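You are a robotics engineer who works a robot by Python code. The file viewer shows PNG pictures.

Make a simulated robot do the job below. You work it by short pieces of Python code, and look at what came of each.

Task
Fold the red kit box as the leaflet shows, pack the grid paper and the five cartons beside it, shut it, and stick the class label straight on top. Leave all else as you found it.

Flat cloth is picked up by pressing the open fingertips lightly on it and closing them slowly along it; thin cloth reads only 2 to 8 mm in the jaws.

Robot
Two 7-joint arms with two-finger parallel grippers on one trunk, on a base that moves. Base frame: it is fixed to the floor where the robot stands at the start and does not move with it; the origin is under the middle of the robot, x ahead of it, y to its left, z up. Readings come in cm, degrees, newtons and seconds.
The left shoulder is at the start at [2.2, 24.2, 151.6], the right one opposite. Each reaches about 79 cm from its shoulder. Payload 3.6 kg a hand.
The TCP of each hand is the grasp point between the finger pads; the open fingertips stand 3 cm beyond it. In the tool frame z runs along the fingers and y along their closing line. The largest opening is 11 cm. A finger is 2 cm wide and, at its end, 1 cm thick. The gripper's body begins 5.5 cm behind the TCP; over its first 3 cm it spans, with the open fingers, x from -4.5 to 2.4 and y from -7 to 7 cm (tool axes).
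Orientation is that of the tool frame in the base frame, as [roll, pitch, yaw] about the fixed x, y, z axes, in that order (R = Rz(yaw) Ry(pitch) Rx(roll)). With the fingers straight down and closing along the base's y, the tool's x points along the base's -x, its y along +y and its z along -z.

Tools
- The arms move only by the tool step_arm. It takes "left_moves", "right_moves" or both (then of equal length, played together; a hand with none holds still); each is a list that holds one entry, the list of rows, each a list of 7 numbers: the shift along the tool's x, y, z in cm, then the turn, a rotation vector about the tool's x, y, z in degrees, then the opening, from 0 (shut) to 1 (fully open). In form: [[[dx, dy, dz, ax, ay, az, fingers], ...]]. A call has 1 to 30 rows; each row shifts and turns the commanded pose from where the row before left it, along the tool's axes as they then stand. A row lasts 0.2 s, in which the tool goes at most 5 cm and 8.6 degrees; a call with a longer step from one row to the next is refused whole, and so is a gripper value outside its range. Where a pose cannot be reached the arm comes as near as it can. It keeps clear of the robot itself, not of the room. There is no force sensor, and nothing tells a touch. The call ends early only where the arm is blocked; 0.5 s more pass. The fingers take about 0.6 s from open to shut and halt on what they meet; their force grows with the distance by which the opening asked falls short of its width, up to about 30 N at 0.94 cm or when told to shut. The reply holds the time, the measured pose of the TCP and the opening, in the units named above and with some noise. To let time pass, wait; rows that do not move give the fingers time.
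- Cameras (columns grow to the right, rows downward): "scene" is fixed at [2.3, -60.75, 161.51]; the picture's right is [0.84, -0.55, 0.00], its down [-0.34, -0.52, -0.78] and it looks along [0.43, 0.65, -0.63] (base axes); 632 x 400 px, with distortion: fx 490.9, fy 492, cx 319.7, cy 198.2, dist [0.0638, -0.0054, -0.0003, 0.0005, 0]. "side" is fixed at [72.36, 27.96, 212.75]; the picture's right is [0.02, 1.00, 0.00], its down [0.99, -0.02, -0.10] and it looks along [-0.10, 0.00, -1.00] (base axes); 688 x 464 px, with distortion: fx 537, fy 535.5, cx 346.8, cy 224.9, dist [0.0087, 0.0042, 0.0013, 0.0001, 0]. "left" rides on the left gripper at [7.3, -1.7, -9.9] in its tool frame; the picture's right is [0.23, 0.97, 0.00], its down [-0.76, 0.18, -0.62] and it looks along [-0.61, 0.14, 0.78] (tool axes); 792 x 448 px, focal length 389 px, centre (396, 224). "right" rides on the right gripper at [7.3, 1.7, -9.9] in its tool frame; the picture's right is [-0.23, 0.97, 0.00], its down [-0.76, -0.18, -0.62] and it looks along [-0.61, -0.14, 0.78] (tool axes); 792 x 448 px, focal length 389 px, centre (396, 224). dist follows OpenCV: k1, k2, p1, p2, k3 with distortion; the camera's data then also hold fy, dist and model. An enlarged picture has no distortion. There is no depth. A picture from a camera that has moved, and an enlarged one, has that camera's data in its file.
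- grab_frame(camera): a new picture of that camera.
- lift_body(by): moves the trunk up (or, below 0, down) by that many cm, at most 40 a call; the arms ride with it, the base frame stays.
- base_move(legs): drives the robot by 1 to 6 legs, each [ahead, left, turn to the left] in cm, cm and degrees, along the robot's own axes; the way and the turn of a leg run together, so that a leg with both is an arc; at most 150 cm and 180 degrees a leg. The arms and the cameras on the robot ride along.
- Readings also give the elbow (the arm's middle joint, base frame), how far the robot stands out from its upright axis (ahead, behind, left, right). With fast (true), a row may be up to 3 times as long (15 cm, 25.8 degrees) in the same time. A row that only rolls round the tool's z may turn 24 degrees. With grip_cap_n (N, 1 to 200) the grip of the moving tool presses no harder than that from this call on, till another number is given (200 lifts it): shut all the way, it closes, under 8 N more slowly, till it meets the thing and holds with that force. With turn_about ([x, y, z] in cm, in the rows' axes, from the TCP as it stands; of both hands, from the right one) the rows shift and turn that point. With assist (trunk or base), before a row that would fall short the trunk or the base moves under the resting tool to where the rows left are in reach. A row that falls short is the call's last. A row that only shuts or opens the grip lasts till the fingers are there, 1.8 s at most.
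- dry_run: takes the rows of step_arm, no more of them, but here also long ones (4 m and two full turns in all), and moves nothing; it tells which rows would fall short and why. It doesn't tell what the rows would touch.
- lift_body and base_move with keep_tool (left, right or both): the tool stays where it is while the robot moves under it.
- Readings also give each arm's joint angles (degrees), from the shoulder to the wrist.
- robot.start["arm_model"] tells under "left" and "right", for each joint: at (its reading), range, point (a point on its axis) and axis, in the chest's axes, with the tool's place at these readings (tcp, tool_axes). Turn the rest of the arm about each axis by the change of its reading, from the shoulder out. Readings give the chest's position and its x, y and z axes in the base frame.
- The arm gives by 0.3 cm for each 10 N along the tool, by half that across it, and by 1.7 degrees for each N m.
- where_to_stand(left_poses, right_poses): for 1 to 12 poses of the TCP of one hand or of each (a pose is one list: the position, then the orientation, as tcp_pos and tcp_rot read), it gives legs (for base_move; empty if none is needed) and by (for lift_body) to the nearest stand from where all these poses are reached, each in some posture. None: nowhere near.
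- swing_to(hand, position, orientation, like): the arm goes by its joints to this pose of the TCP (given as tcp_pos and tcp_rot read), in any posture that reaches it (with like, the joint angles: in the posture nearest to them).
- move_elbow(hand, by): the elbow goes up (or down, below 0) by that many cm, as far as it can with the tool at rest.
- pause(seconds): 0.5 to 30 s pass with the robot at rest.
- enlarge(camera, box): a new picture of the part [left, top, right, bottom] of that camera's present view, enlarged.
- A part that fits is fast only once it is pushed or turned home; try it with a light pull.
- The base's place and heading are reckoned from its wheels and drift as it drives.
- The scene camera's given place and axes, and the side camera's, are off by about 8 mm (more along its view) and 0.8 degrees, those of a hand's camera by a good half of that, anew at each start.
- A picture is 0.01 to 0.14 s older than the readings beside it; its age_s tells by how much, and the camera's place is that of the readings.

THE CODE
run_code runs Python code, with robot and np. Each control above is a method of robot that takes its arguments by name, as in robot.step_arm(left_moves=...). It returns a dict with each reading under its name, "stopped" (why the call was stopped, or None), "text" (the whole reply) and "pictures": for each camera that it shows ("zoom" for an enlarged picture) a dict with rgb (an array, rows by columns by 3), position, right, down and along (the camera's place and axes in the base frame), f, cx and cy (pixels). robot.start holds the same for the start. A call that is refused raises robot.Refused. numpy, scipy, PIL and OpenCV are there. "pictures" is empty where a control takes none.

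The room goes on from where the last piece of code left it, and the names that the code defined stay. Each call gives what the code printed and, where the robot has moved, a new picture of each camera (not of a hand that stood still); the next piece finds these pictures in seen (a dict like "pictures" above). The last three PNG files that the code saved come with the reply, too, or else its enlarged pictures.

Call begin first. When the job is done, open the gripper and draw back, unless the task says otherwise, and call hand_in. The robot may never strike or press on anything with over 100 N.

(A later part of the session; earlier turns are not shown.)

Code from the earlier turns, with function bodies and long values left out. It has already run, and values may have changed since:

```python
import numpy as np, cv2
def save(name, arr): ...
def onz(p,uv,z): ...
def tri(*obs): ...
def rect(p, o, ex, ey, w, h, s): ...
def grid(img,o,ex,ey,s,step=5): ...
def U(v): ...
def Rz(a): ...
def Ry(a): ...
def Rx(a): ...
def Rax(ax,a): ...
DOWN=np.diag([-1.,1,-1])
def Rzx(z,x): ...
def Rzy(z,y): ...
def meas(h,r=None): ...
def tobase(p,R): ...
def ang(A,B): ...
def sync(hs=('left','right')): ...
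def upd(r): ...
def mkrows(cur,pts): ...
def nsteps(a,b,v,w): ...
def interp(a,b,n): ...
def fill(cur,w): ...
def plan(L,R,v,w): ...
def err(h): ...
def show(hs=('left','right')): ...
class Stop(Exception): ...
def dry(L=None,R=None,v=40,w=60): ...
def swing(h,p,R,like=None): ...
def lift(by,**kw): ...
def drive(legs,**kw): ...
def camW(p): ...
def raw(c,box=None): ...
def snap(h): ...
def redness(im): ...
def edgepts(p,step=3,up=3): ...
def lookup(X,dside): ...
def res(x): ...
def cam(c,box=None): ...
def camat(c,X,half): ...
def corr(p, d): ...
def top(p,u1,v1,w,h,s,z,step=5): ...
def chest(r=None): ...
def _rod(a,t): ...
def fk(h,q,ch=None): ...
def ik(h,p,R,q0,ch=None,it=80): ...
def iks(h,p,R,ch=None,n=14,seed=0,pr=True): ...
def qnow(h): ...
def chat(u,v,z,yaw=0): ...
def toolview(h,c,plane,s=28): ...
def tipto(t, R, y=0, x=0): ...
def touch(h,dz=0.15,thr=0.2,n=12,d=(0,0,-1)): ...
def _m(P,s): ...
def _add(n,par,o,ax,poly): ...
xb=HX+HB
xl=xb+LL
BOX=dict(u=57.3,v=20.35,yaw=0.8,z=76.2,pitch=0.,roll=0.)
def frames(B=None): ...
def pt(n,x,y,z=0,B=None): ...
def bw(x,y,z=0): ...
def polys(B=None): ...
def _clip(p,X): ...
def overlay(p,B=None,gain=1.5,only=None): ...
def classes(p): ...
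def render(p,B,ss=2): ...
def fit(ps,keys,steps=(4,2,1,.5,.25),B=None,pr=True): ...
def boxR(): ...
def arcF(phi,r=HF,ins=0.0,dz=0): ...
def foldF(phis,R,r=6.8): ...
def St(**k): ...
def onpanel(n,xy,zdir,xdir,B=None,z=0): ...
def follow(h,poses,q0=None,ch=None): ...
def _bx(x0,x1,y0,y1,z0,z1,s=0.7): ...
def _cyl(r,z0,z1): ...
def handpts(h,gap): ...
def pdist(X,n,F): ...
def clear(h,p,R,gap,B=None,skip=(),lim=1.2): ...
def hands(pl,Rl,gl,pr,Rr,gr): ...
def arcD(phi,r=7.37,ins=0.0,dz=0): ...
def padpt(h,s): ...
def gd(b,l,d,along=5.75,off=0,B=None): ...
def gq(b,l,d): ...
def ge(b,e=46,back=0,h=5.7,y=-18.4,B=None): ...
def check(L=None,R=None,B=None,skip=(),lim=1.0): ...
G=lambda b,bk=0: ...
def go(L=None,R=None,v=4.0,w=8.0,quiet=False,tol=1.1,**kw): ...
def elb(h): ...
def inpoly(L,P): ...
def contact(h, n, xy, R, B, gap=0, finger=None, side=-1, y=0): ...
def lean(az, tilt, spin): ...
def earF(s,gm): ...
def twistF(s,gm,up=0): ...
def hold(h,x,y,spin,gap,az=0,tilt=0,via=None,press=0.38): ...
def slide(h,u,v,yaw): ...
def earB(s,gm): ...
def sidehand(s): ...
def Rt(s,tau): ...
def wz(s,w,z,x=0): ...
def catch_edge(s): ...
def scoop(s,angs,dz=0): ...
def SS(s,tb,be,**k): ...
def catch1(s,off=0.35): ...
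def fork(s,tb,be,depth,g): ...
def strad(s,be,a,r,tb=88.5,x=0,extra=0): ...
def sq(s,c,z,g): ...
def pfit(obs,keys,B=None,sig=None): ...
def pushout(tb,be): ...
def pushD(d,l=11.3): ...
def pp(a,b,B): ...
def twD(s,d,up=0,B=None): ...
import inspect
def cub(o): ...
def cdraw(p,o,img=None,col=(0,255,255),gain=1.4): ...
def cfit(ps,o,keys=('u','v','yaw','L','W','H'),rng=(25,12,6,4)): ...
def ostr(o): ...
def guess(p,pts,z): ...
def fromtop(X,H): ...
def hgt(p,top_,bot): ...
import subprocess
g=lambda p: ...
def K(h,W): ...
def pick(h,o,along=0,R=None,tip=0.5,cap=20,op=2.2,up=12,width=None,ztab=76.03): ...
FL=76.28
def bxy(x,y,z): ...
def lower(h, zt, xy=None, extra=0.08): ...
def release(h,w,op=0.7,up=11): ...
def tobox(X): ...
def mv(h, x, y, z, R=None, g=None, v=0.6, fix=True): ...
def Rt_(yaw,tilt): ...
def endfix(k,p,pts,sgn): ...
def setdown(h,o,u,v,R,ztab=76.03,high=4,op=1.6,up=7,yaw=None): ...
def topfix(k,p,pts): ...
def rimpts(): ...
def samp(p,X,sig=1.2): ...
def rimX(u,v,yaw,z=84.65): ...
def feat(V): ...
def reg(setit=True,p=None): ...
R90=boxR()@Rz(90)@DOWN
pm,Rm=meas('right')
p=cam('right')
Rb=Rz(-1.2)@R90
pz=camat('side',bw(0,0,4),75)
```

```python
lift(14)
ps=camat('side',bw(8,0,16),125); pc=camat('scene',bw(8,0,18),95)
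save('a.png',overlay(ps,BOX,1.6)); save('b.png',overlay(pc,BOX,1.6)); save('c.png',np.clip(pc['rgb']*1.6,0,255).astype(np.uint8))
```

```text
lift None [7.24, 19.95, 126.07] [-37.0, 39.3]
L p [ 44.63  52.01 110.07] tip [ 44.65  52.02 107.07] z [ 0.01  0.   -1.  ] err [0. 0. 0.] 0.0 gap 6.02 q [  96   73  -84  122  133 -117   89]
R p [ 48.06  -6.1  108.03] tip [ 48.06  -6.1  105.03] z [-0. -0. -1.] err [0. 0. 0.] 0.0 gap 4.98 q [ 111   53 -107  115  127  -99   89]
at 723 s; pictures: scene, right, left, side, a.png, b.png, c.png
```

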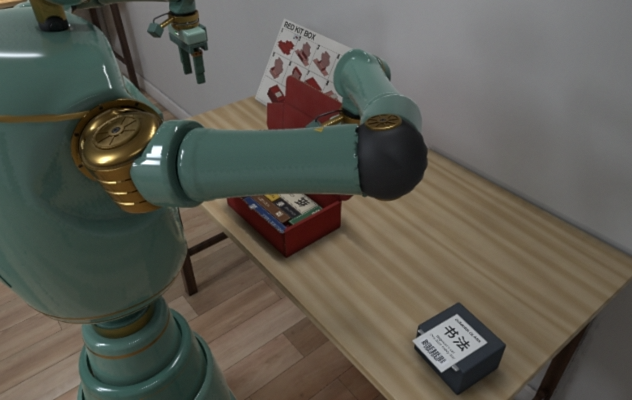

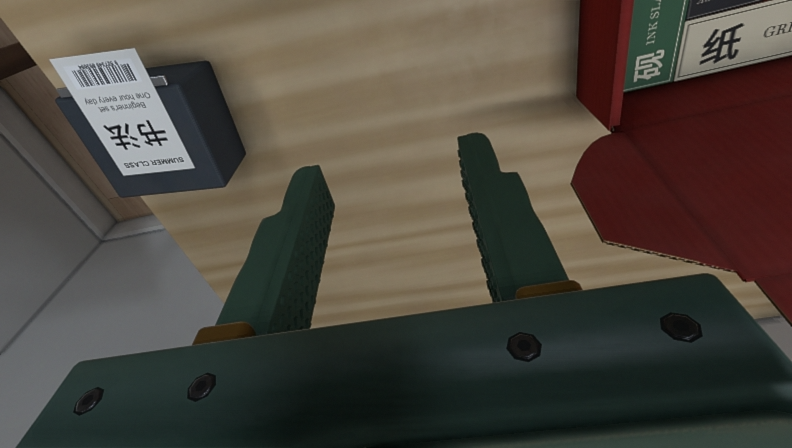

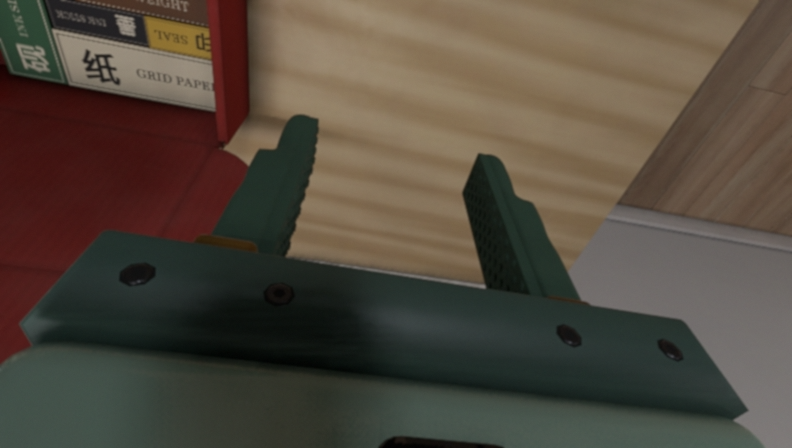

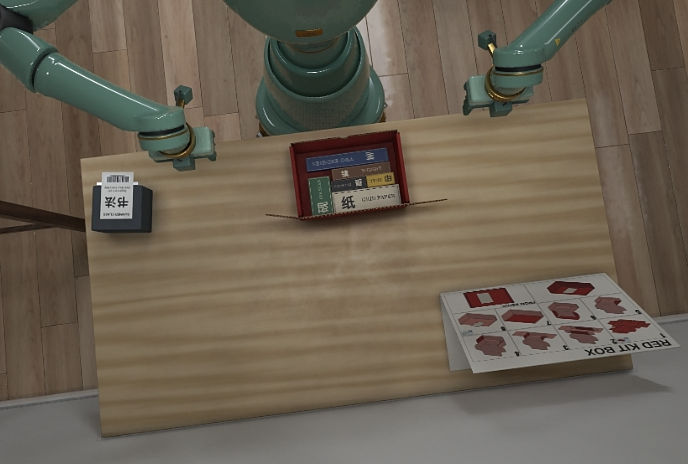

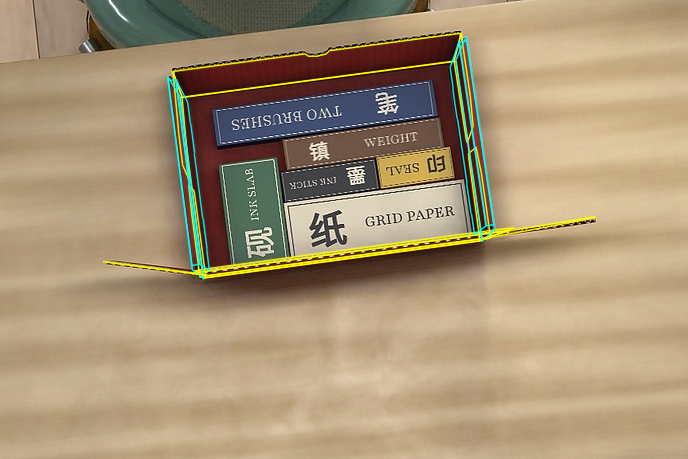

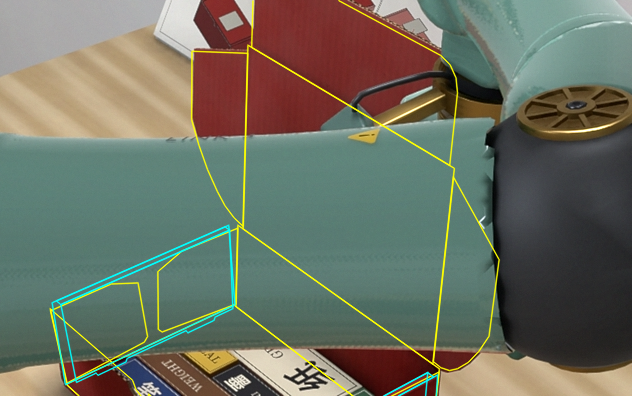

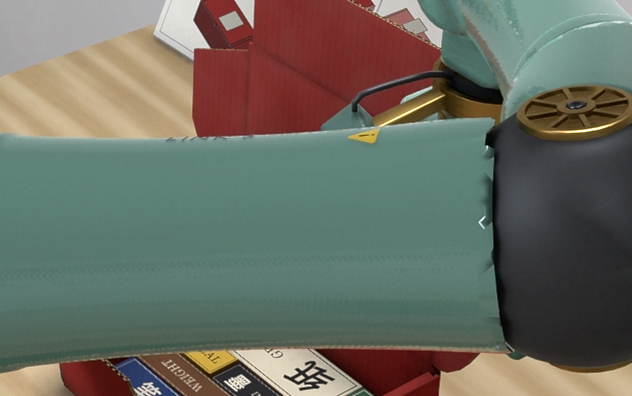

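```python
def TW(s,d,up=0,t=22,g=None,l=11.6,w=5.2):
    n='dR' if s<0 else 'dL'; B=St(**{n:d}); c,sn=np.cos(np.radians(t)),np.sin(np.radians(t))
    p,R=onpanel(n,(xb+l,s*(12.25+w)),[-c,-s*sn,0],[-sn,s*c,0],B)
    p=p-(3+up)*R[:,2]
    return (p,R) if g is None else (p,R,g/11)
for s,h in((-1,'right'),(1,'left')):
    n='dR' if s<0 else 'dL'
    for d in(15,60,90,120,134):
        p,R=TW(s,d); print(h,d,p,clear(h,p,R,0.25,St(**{n:d}),(n,),2.5))
Wr=[(np.array([50,-4,110.]),Rz(40)@DOWN,3/11),TW(-1,15,7),TW(-1,15)]+[TW(-1,d) for d in range(30,136,15)]
check(R=Wr[:3],skip=('dR',),lim=2); dry(R=Wr)
Wl=[(np.array([50,53,110.]),Rz(-40)@DOWN,3/11),TW(1,1,7),TW(1,1)]+[TW(1,d) for d in range(15,136,15)]
check(L=Wl[:3],skip=('dL',),lim=2); dry(L=Wl)
```

```text
right 15 [60.09  6.56 98.99] []
right 60 [56.2   9.41 99.33] []
right 90 [55.27 12.55 99.41] []
right 120 [56.04 15.74 99.33] ['rail-tuck 2.4']
right 134 [56.93 16.99 99.25] ['f1-lid 2.3', 'rail-tuck 0.4', 'sens-tuck 1.9']
left 15 [59.17 43.27 98.99] []
left 60 [55.43 40.23 99.33] []
left 90 [54.66 37.05 99.41] []
left 120 [55.58 33.91 99.33] ['rail-tuck 2.4']
left 134 [56.54 32.7  99.25] ['f0-lid 2.3', 'rail-tuck 0.4', 'sens-tuck 1.9']
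n 22 hands 40.2 {}
every row is in reach
n 22 hands 43.4 {}
every row is in reach
at 723 s; pictures: scene, side
```

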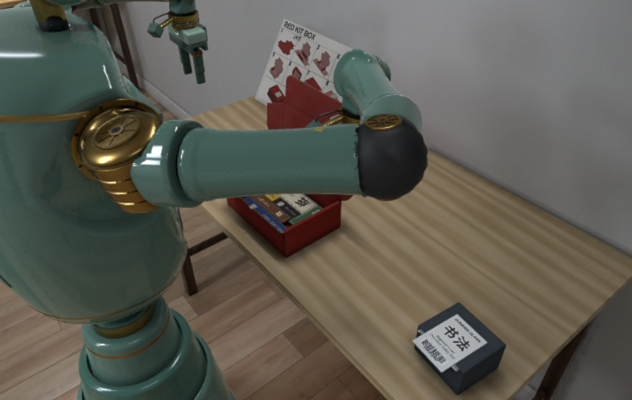

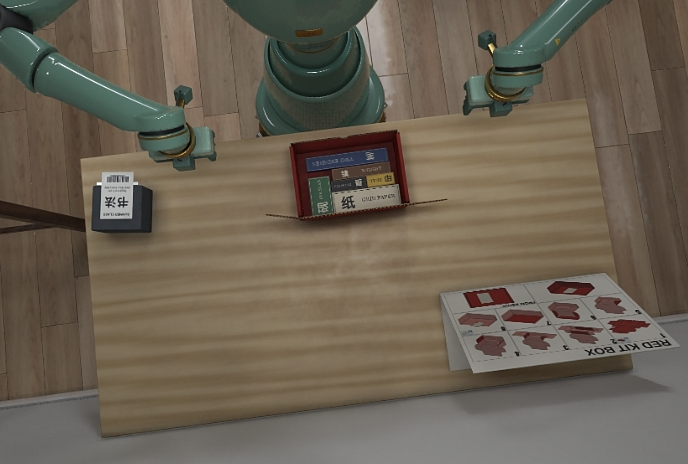

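```python
TW.__defaults__=(0,32,None,11.3,5.0)
for d in(120,134,140):
    p,R=TW(-1,d); print(d,p,clear('right',p,R,0.4,St(dR=d),('dR',),2.5))
Wr=[(np.array([50,-4,110.]),Rz(40)@DOWN,3/11),TW(-1,15,7),TW(-1,15)]+[TW(-1,d) for d in range(30,141,11)]
check(R=Wr[:3],skip=('dR',),lim=2); dry(R=Wr)
go(R=Wr[:2],v=3,quiet=True); go(R=[TW(-1,15,3.5)],v=1)
p=cam('right'); save('a.png',overlay(p,BOX,1.6))
```

```text
120 [55.76 15.86 98.82] []
134 [56.69 17.17 98.73] ['f1-lid 2.2', 'rail-tuck 1.3']
140 [57.18 17.65 98.69] ['f1-lid 1.7', 'rail-lid 2.3', 'rail-tuck 0.4', 'sens-tuck 2.5']
n 21 hands 41.5 {}
every row is in reach
R p [ 59.66   4.43 101.32] tip [59.8   5.97 98.75] z [ 0.05  0.51 -0.86] err [-0.16 -0.08 -0.14] 0.1 gap 2.97 q [ 78  38 -78  83 121 -79 -14]
at 727 s; pictures: scene, right, side, a.png
```

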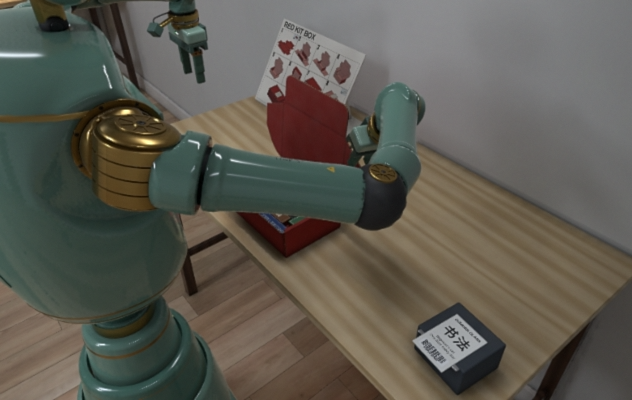

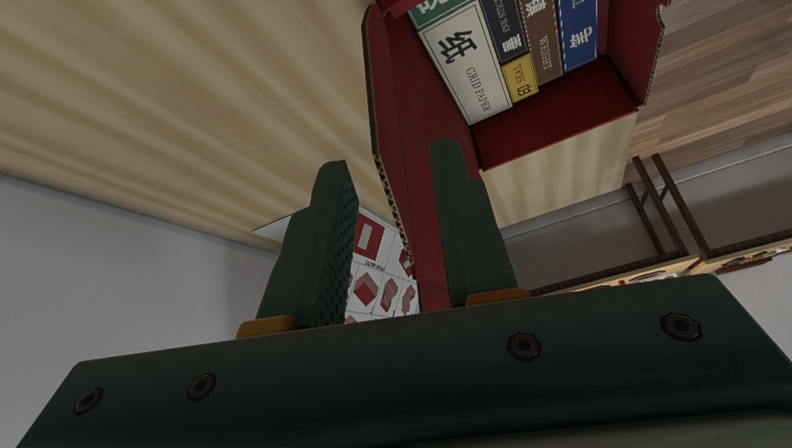

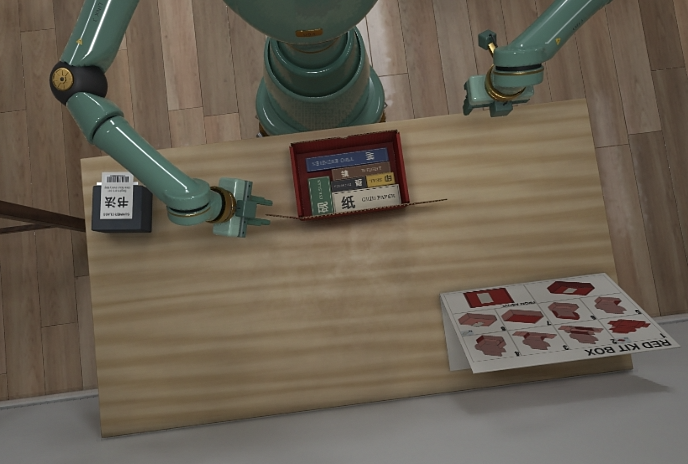

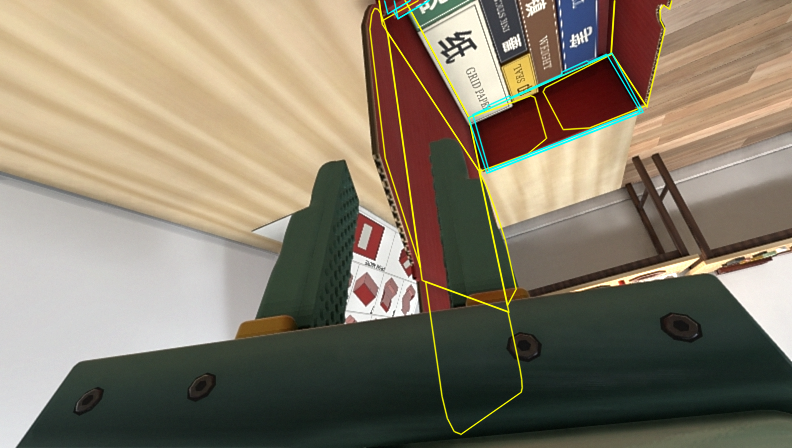

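```python
BOX['back']=84.5
go(R=[TW(-1,15,0)],v=0.7,quiet=True)
go(R=[TW(-1,15,0,g=1.2),TW(-1,15,0,g=0.42),TW(-1,15,0,g=0.42)],grip_cap_n=20)
go(R=[TW(-1,d) for d in range(20,91,5)],v=1,w=5)
ps=camat('side',bw(8,0,12),110); save('a.png',overlay(ps,St(dR=90),1.6))
p=cam('right'); save('b.png',overlay(p,St(dR=90),1.6))
```

```text
R p [60.06  6.41 98.45] tip [60.19  7.95 95.88] z [ 0.05  0.51 -0.86] err [-0.04  0.1  -0.01] 0.3 gap 0.38 q [ 75  34 -79  80 118 -76 -16]
R p [55.05 12.42 99.16] tip [56.4  12.46 96.48] z [ 0.45  0.01 -0.89] err [-0.03 -0.13  0.24] 0.2 gap 0.44 q [ 85  24 -96 106  81 -96 114]
at 734 s; pictures: scene, right, side, a.png, b.png
```

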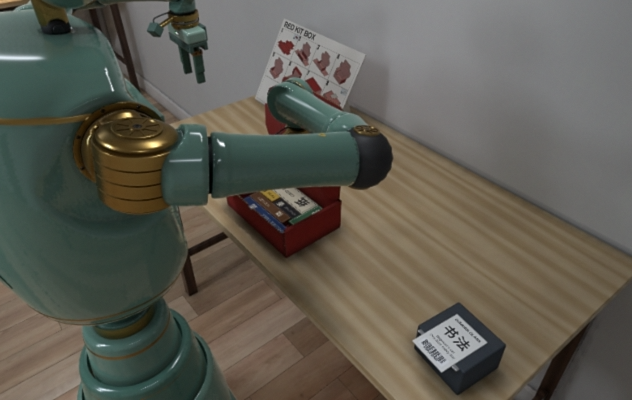

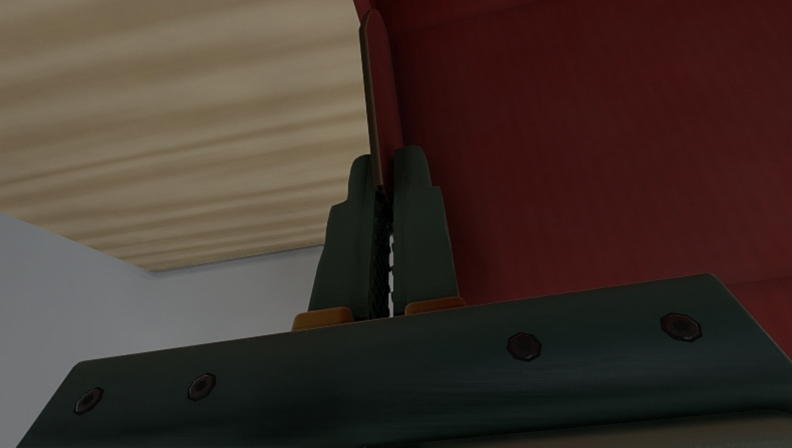

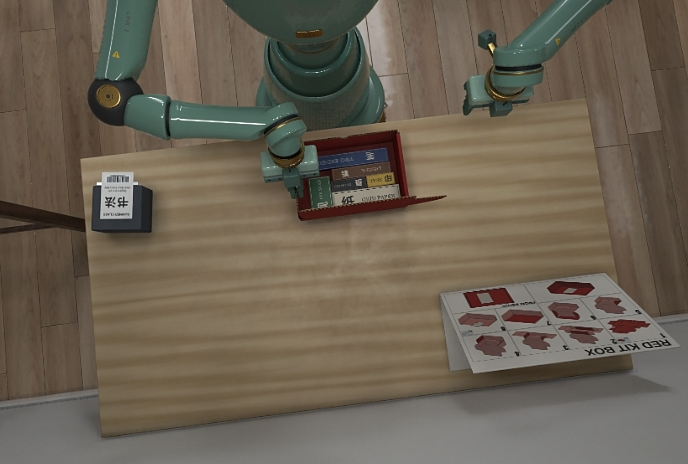

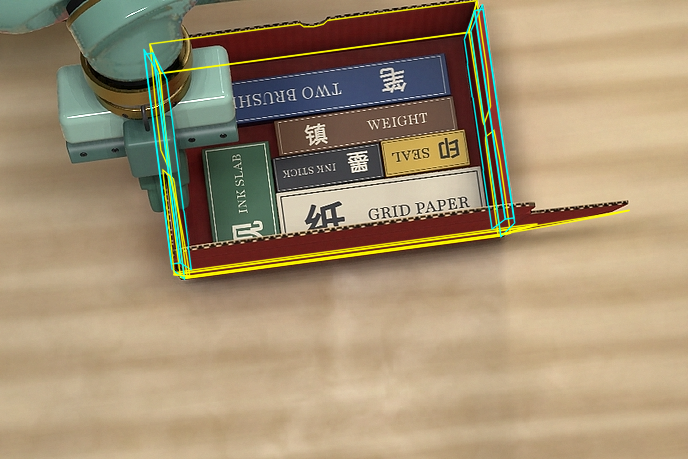

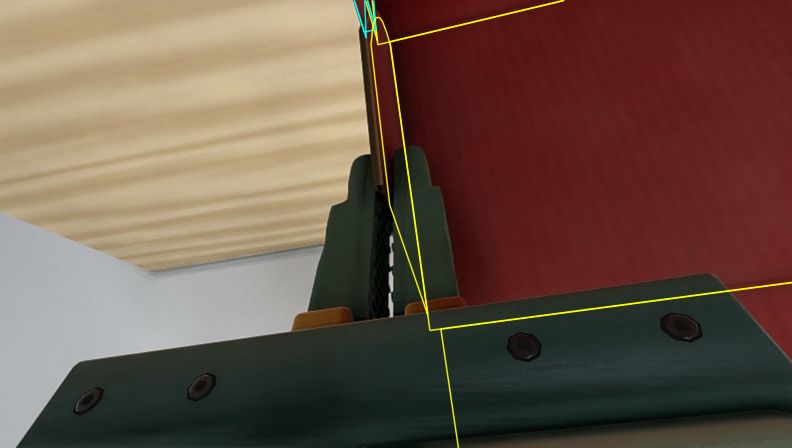

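```python
go(R=[TW(-1,d) for d in np.linspace(95,124,7)],v=1,w=4)
ps=camat('side',bw(8,0,12),110); save('a.png',overlay(ps,St(dR=124),1.6))
p=cam('right'); save('b.png',overlay(p,St(dR=124),1.8))
```

```text
R p [56.03 16.23 98.91] tip [57.11 15.37 96.24] z [ 0.36 -0.29 -0.89] err [-0.07 -0.03  0.09] 0.3 gap 0.46 q [  90    5 -101   86   98 -113  151]
at 737 s; pictures: scene, right, side, a.png, b.png
```

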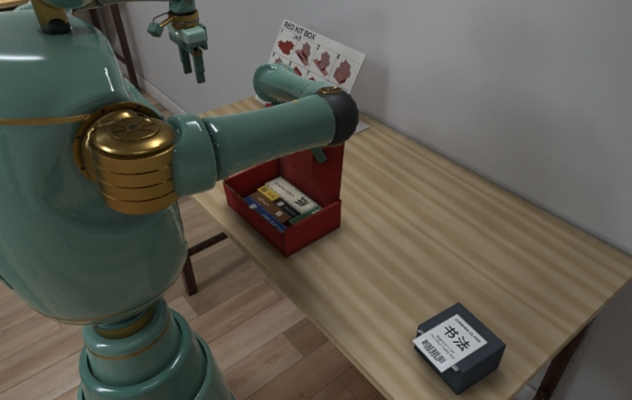

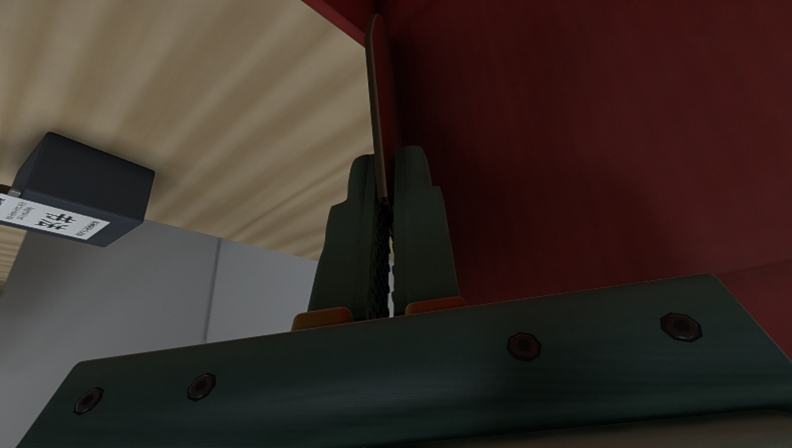

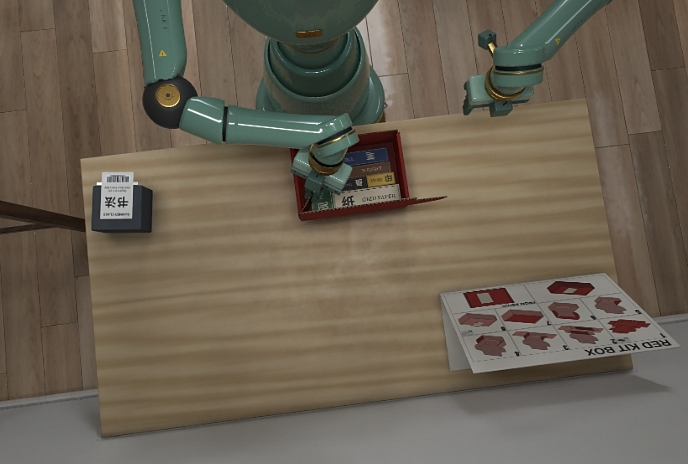

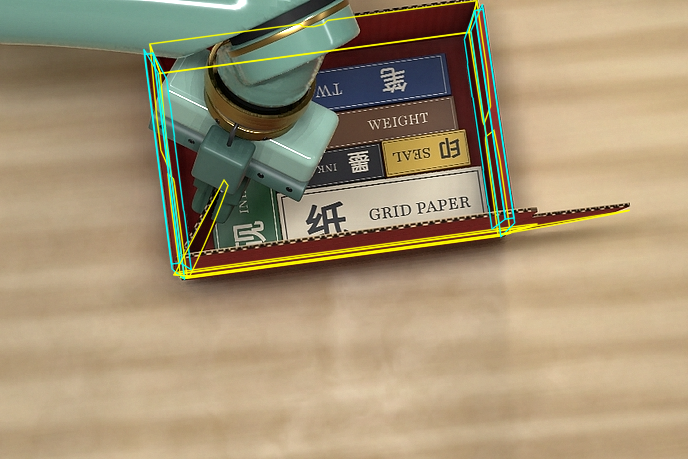

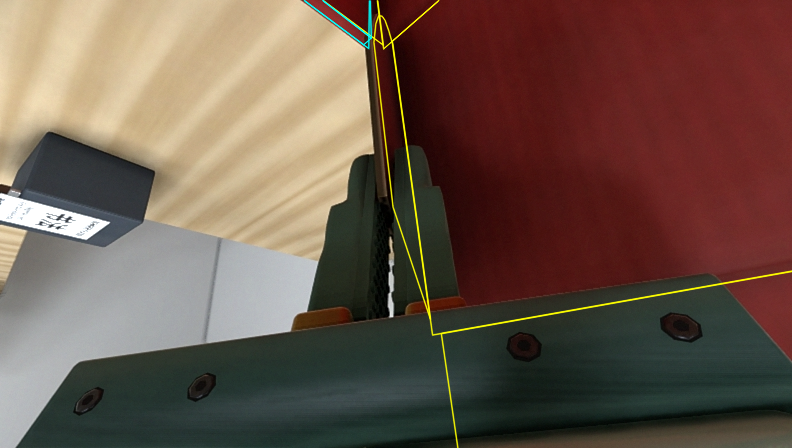

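```python
go(R=[TW(-1,d) for d in np.linspace(120,96,5)]+[TW(-1,90,g=1.2),TW(-1,86,g=2.6),TW(-1,86,4.5,g=2.6)],v=1,w=5)
robot.pause(seconds=1.5)
ps=camat('side',bw(6,-10,16),45); save('a.png',np.hstack([np.clip(ps['rgb']*1.7,0,255).astype(np.uint8),overlay(ps,St(dR=85),1.6)]))
p=cam('right'); save('b.png',overlay(p,St(dR=85),1.8))
```

```text
R p [ 53.11  11.93 103.05] tip [ 54.44  12.08 100.37] z [ 0.45  0.05 -0.89] err [-0.    0.06  0.1 ] 0.1 gap 2.63 q [ 90  27 -94 113  86 -98 112]
at 743 s; pictures: scene, right, side, a.png, b.png
```

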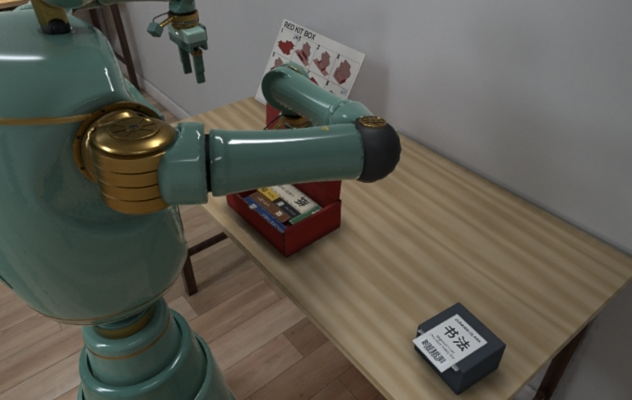

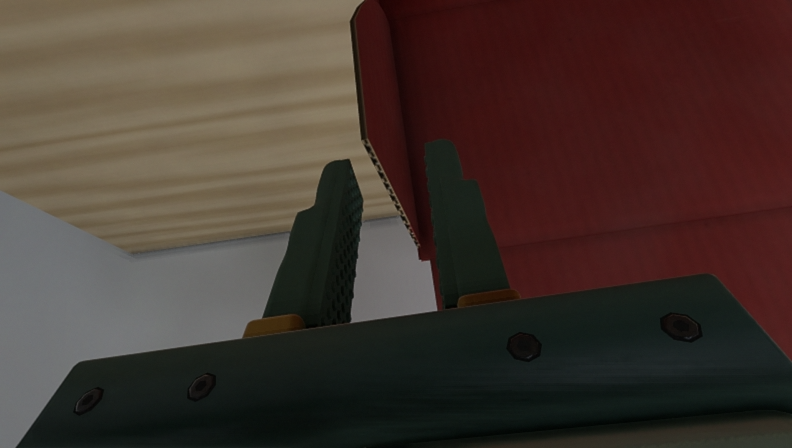

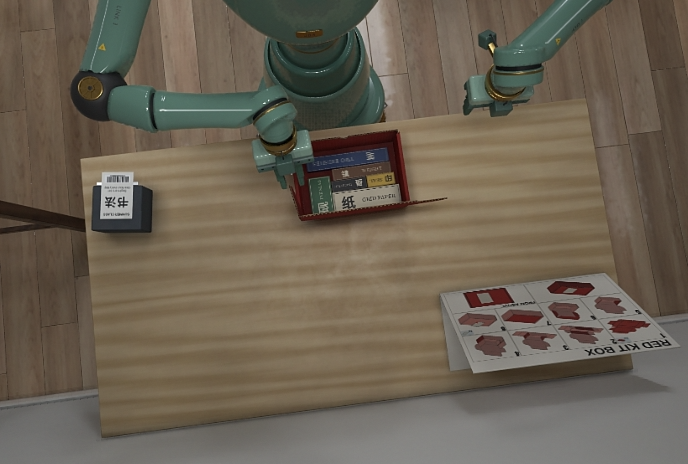

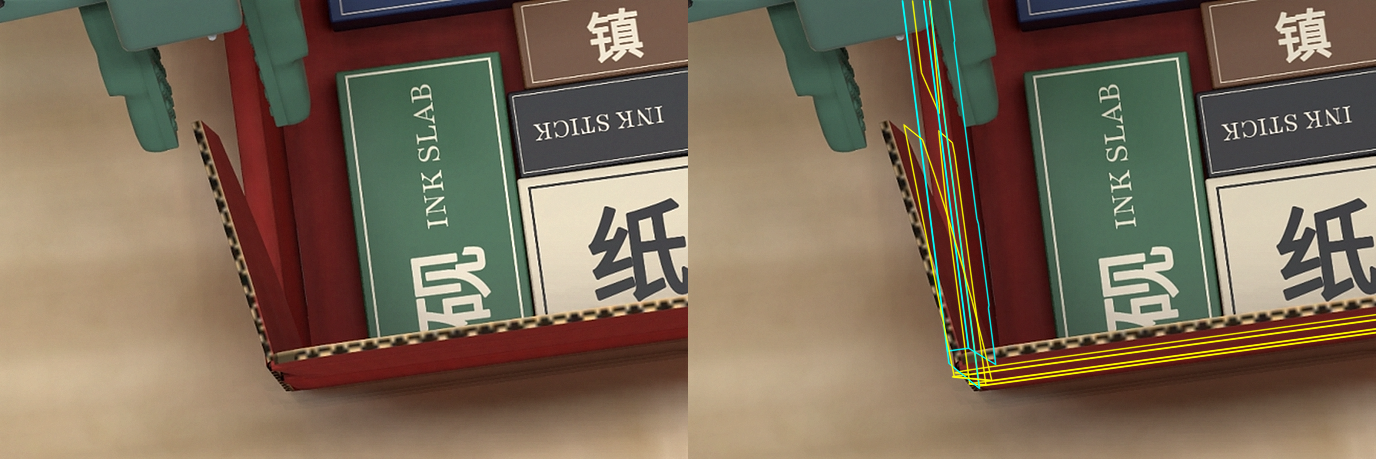

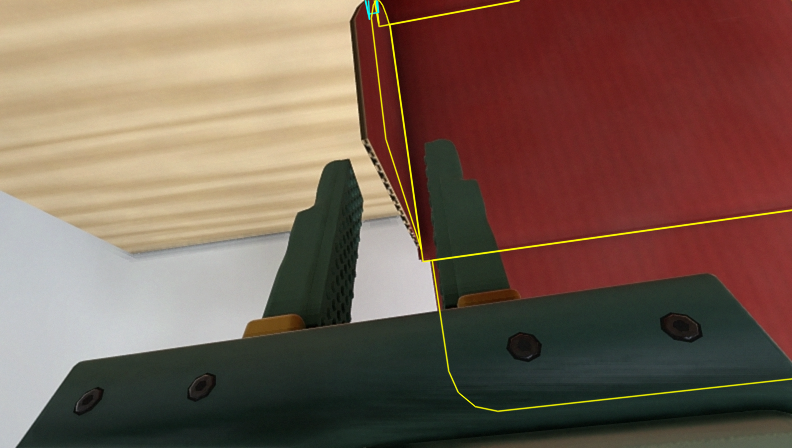

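```python
BOX.update(back=85.2,lid=0.5)
TW.__defaults__=(0,36,None,11.2,5.3)
for d in(124,138):
    p,R=TW(-1,d); print(d,p,clear('right',p,R,0.4,St(dR=d),('dR',),2.5))
go(R=[TW(-1,81,4,g=2.6),TW(-1,81,0)],v=0.8,quiet=True)
go(R=[TW(-1,83,0,g=1.2),TW(-1,85,0,g=0.42),TW(-1,85,0,g=0.42)],quiet=True)
go(R=[TW(-1,d) for d in np.linspace(89,138,12)],v=1,w=4.5)
ps=camat('side',bw(8,0,12),110); save('a.png',overlay(ps,St(dR=138),1.6))
go(R=[TW(-1,d) for d in np.linspace(133,103,7)]+[TW(-1,97,g=1.2),TW(-1,91,g=2.6),TW(-1,91,4.5,g=2.6)],v=1,w=5)
robot.pause(seconds=1.5)
ps=camat('side',bw(6,-10,16),45); save('b.png',np.hstack([np.clip(ps['rgb']*1.7,0,255).astype(np.uint8),overlay(ps,St(dR=90),1.6)]))
p=cam('right'); save('c.png',overlay(p,St(dR=90),1.8))
```

```text
124 [55.29 16.5  98.55] []
138 [56.39 17.83 98.46] ['f1-lid 2.1', 'rail-tuck 1.3']
R p [56.31 17.9  98.65] tip [57.32 16.61 96.14] z [ 0.34 -0.43 -0.84] err [-0.08  0.07  0.19] 0.2 gap 0.59 q [  88   -3 -101   75  103 -124  168]
R p [ 51.8   12.52 102.69] tip [ 53.38  12.54 100.14] z [ 0.53  0.01 -0.85] err [-0.02 -0.11  0.22] 0.3 gap 2.56 q [  88   25  -94  117   82 -106  126]
at 753 s; pictures: scene, right, side, a.png, b.png, c.png
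```

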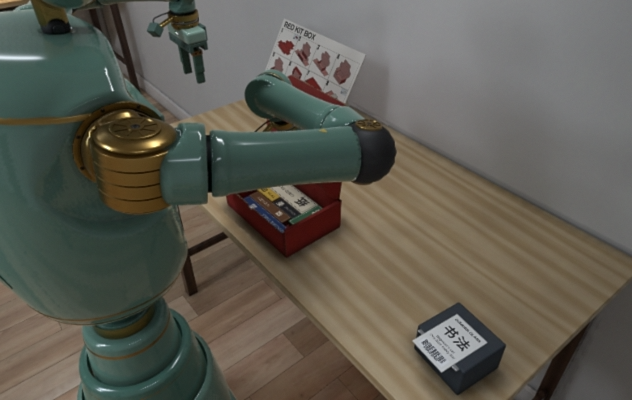

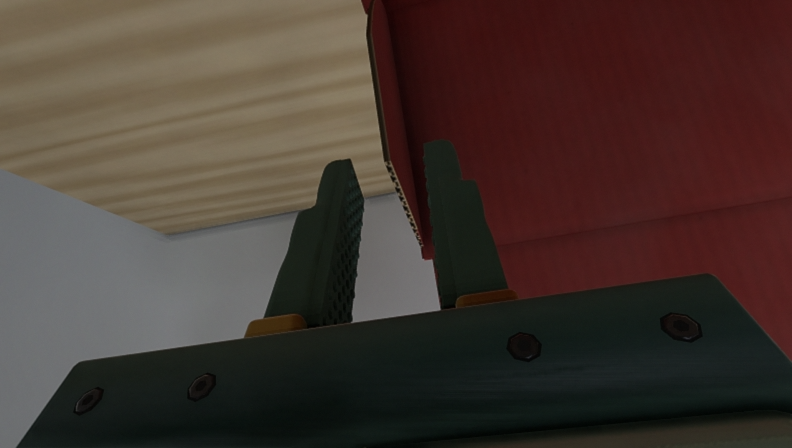

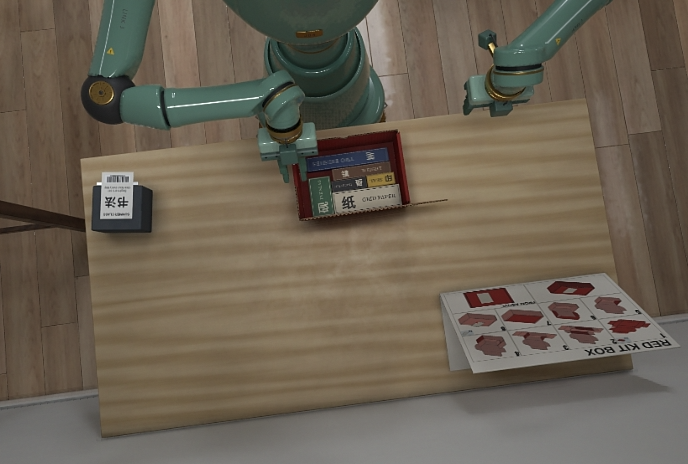

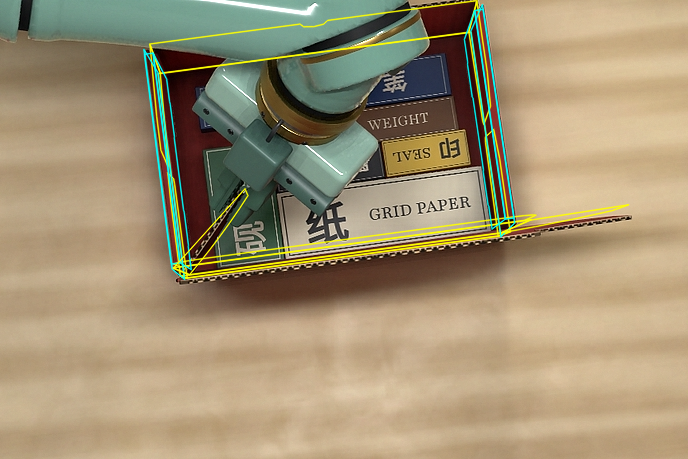

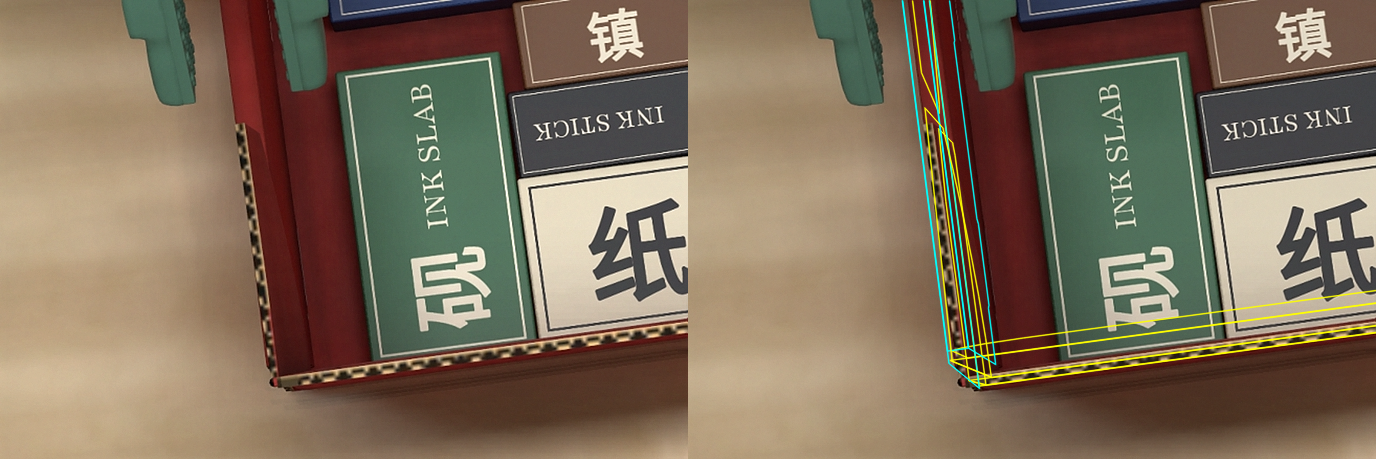

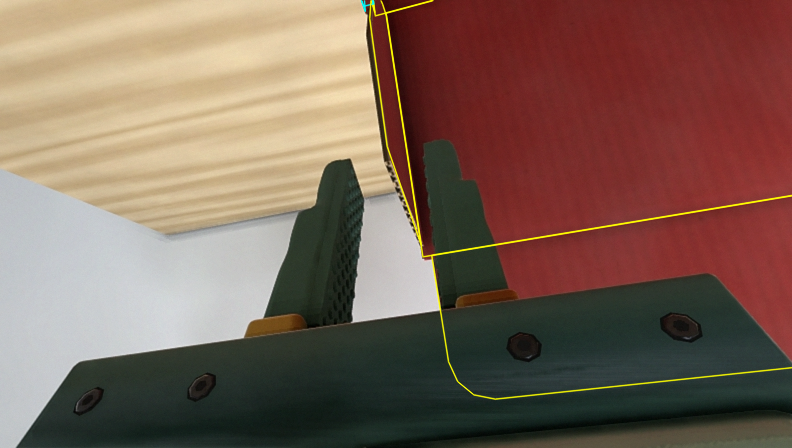

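```python
BOX.update(back=84.4,lid=0,dR=89.3)
go(R=[TW(-1,90,8,g=2.6),(np.array([46,-2,108.]),Rz(20)@DOWN)],v=2.5,quiet=True)
Wl=[(np.array([50,53,110.]),Rz(-40)@DOWN,3/11),TW(1,1,7),TW(1,1)]+[TW(1,d) for d in range(15,140,12)]
check(L=Wl[:3],skip=('dL',),lim=2); dry(L=Wl)
go(L=Wl[:2],v=3,quiet=True); go(L=[TW(1,1,3.5)],v=1)
p=cam('left'); save('a.png',overlay(p,BOX,1.6)); reg(); print(elb('left'))
```

```text
n 22 hands 41.8 {}
every row is in reach
L p [ 61.08  46.3  100.96] tip [60.92 44.53 98.54] z [-0.05 -0.59 -0.81] err [ 0.15 -0.03  0.05] 0.2 gap 2.95 q [  69   46  -61   68  137 -101  -38]
reg u 50.55 v 24.78 yaw 1.60  (moved 0.04 0.09 0.17) res 0.016
[ 33.59  63.72 116.3 ]
at 761 s; pictures: scene, right, left, side, a.png
```

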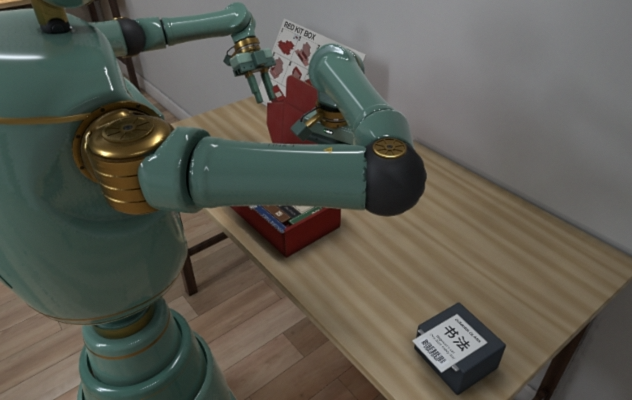

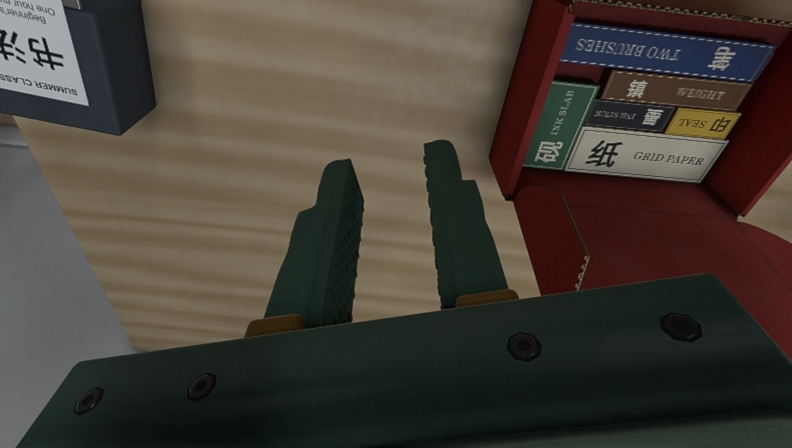

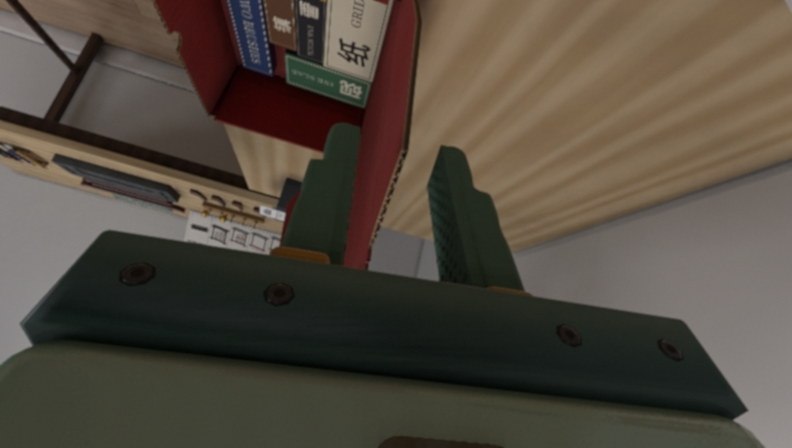

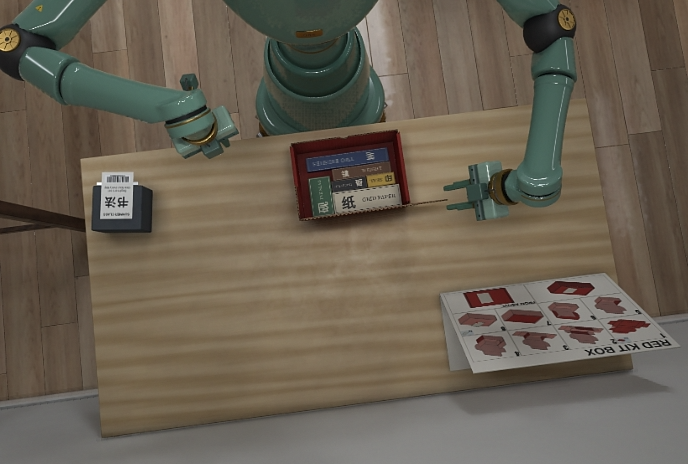

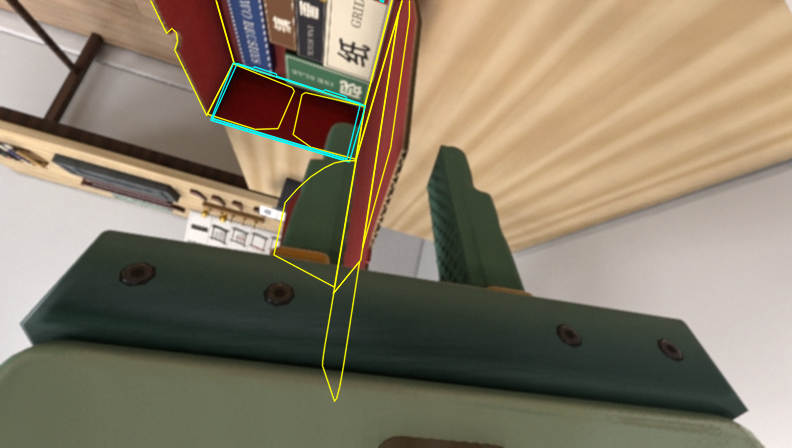

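```python
BOX['back']=84.2
go(L=[TW(1,-1,0)],v=0.7,quiet=True)
go(L=[TW(1,0,0,g=1.2),TW(1,1,0,g=0.42),TW(1,1,0,g=0.42)],grip_cap_n=20)
go(L=[TW(1,d) for d in range(5,91,5)],v=1,w=5,quiet=True)
BOX['back']=85.0
go(L=[TW(1,d) for d in np.linspace(94,138,11)],v=1,w=4.5)
ps=camat('side',bw(8,0,12),110); save('a.png',overlay(ps,St(dL=138),1.6))
go(L=[TW(1,d) for d in np.linspace(133,103,7)]+[TW(1,97,g=1.2),TW(1,91,g=2.6),TW(1,91,4.5,g=2.6)],v=1,w=5)
robot.pause(seconds=1.5); BOX['back']=84.4
ps=camat('side',bw(6,10,16),45); save('b.png',np.hstack([np.clip(ps['rgb']*1.7,0,255).astype(np.uint8),overlay(ps,St(dL=90),1.6)]))
p=cam('left'); save('c.png',overlay(p,St(dL=90),1.8))
```

```text
L p [60.74 44.47 98.02] tip [60.58 42.71 95.6 ] z [-0.06 -0.59 -0.81] err [-0.06  0.08 -0.06] 0.2 gap 0.53 q [ 66  44 -61  68 133 -97 -39]
L p [56.23 32.05 98.31] tip [57.15 33.39 95.79] z [ 0.31  0.45 -0.84] err [-0.02  0.1  -0.2 ] 0.2 gap 0.41 q [  83   20  -95   95  102 -132  172]
L p [ 51.44  36.96 102.38] tip [52.97 37.04 99.8 ] z [ 0.51  0.03 -0.86] err [-0.03  0.07 -0.19] 0.4 gap 2.57 q [  77   48  -84  128   79 -106  116]
at 775 s; pictures: scene, left, side, a.png, b.png, c.png
```

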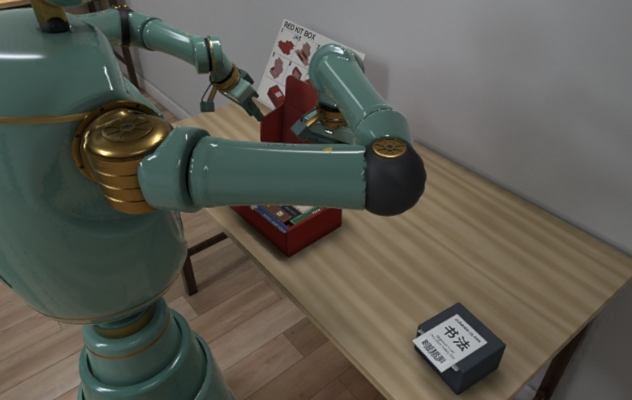

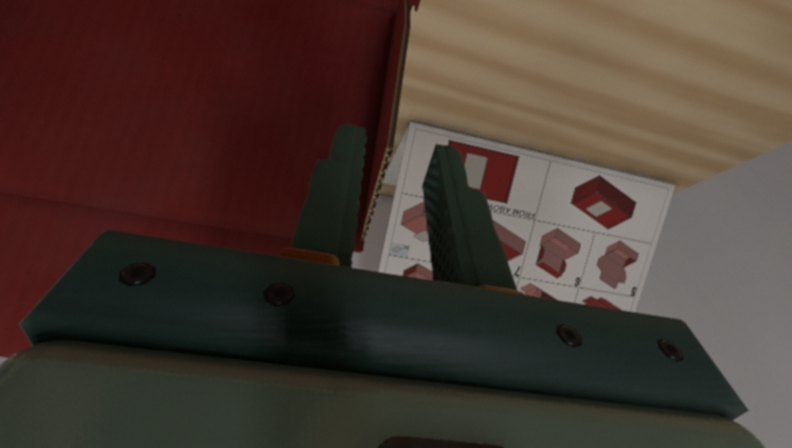

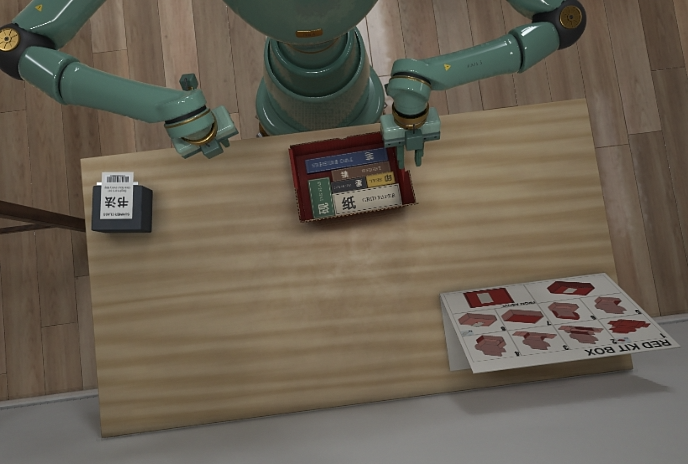

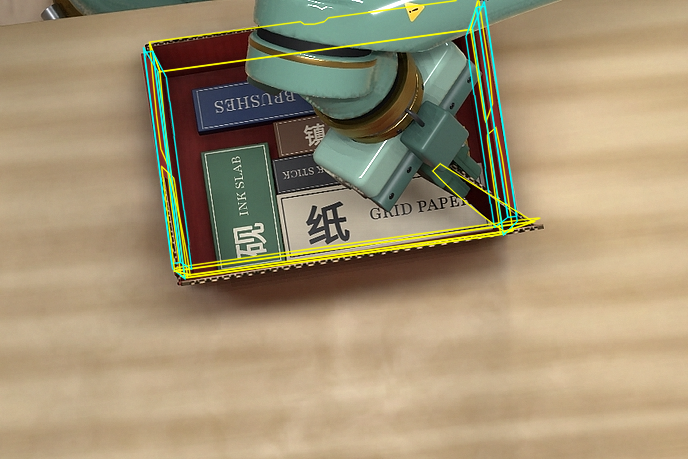

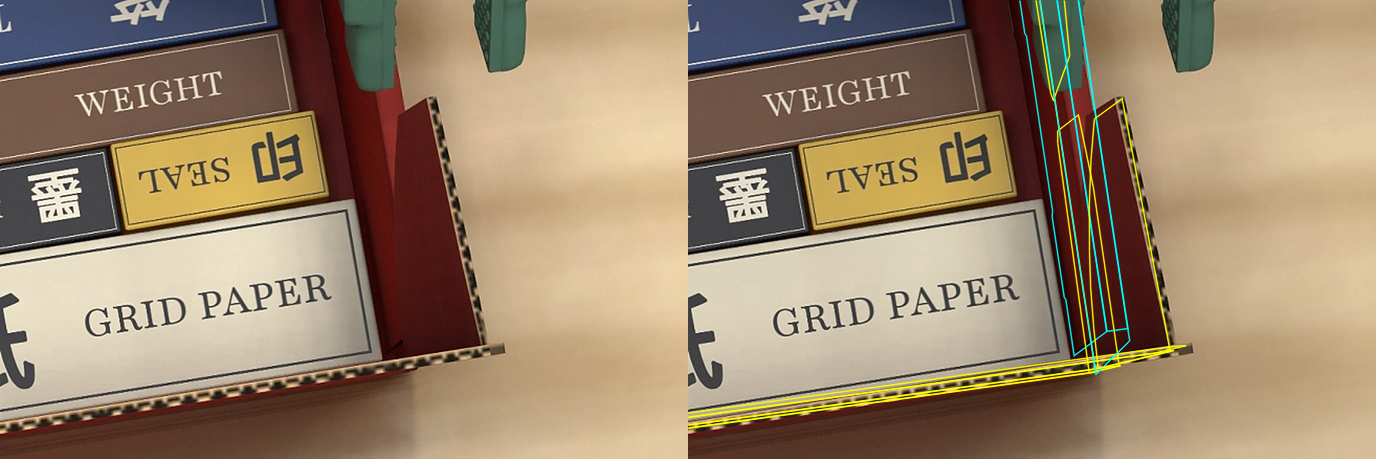

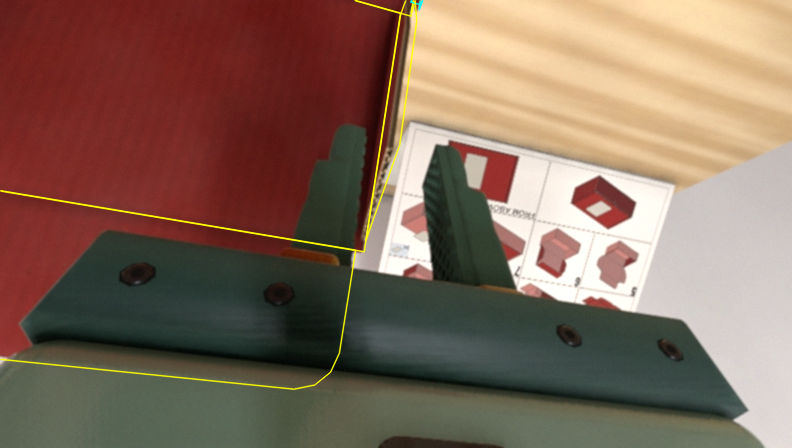

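```python
go(L=[TW(1,91,8,g=2.6),(np.array([46,54,108.]),Rz(-20)@DOWN)],v=2.5,quiet=True)
reg(); BOX.update(dL=90.8,back=84.2)
def TT(a,up=0,t=36,g=None,flip=1,s=-1,w=5.2,y=8.8,B=None):
    B=dict(B or BOX); B['tuck']=a; c,sn=np.cos(np.radians(t)),np.sin(np.radians(t))
    p,R=onpanel('tuck',(xl+w,s*y),[-sn,-s*c,0],[flip*c,-flip*s*sn,0],B)
    p=p-(3+up)*R[:,2]
    return (p,R) if g is None else (p,R,g/11)
for flip in(1,-1):
    for a in(0,50,90,100):
        p,R=TT(a,flip=flip); print(flip,a,p,R[:,2],R[:,0],clear('right',p,R,0.4,St(tuck=a),('tuck',),2.0))
    try: dry(R=[(np.array([52,-2,112.]),Rz(60*-flip)@DOWN),TT(0,7,flip=flip),TT(0,flip=flip)]+[TT(a,flip=flip) for a in range(10,101,10)])
    except Exception as e: print(e)
ps=camat('side',bw(4,0,14),90); save('a.png',overlay(ps,BOX,1.6))
```

```text
reg u 50.70 v 24.65 yaw 2.89  (moved 0.15 -0.13 1.29) res 0.040
1 0 [ 63.21  14.04 108.3 ] [-0.1   0.8  -0.58] [0.05 0.59 0.8 ] []
1 50 [ 57.66  13.76 106.36] [ 0.37  0.83 -0.42] [-0.59  0.56  0.58] []
1 90 [ 55.59  13.66 102.07] [ 0.54  0.84 -0.06] [-0.83  0.55  0.08] ['f0-dR 1.3']
1 100 [ 55.57  13.66 100.86] [0.54 0.84 0.04] [-0.84  0.55 -0.06] ['f1-dR 1.9', 'f0-dR 0.1']
every row is in reach
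-1 0 [ 63.21  14.04 108.3 ] [-0.1   0.8  -0.58] [-0.05 -0.59 -0.8 ] []
-1 50 [ 57.66  13.76 106.36] [ 0.37  0.83 -0.42] [ 0.59 -0.56 -0.58] []
-1 90 [ 55.59  13.66 102.07] [ 0.54  0.84 -0.06] [ 0.83 -0.55 -0.08] ['f1-dR 1.3']
-1 100 [ 55.57  13.66 100.86] [0.54 0.84 0.04] [ 0.84 -0.55  0.06] ['f1-dR 0.1', 'f0-dR 1.9']
every row is in reach
at 778 s; pictures: scene, left, side, a.png
```

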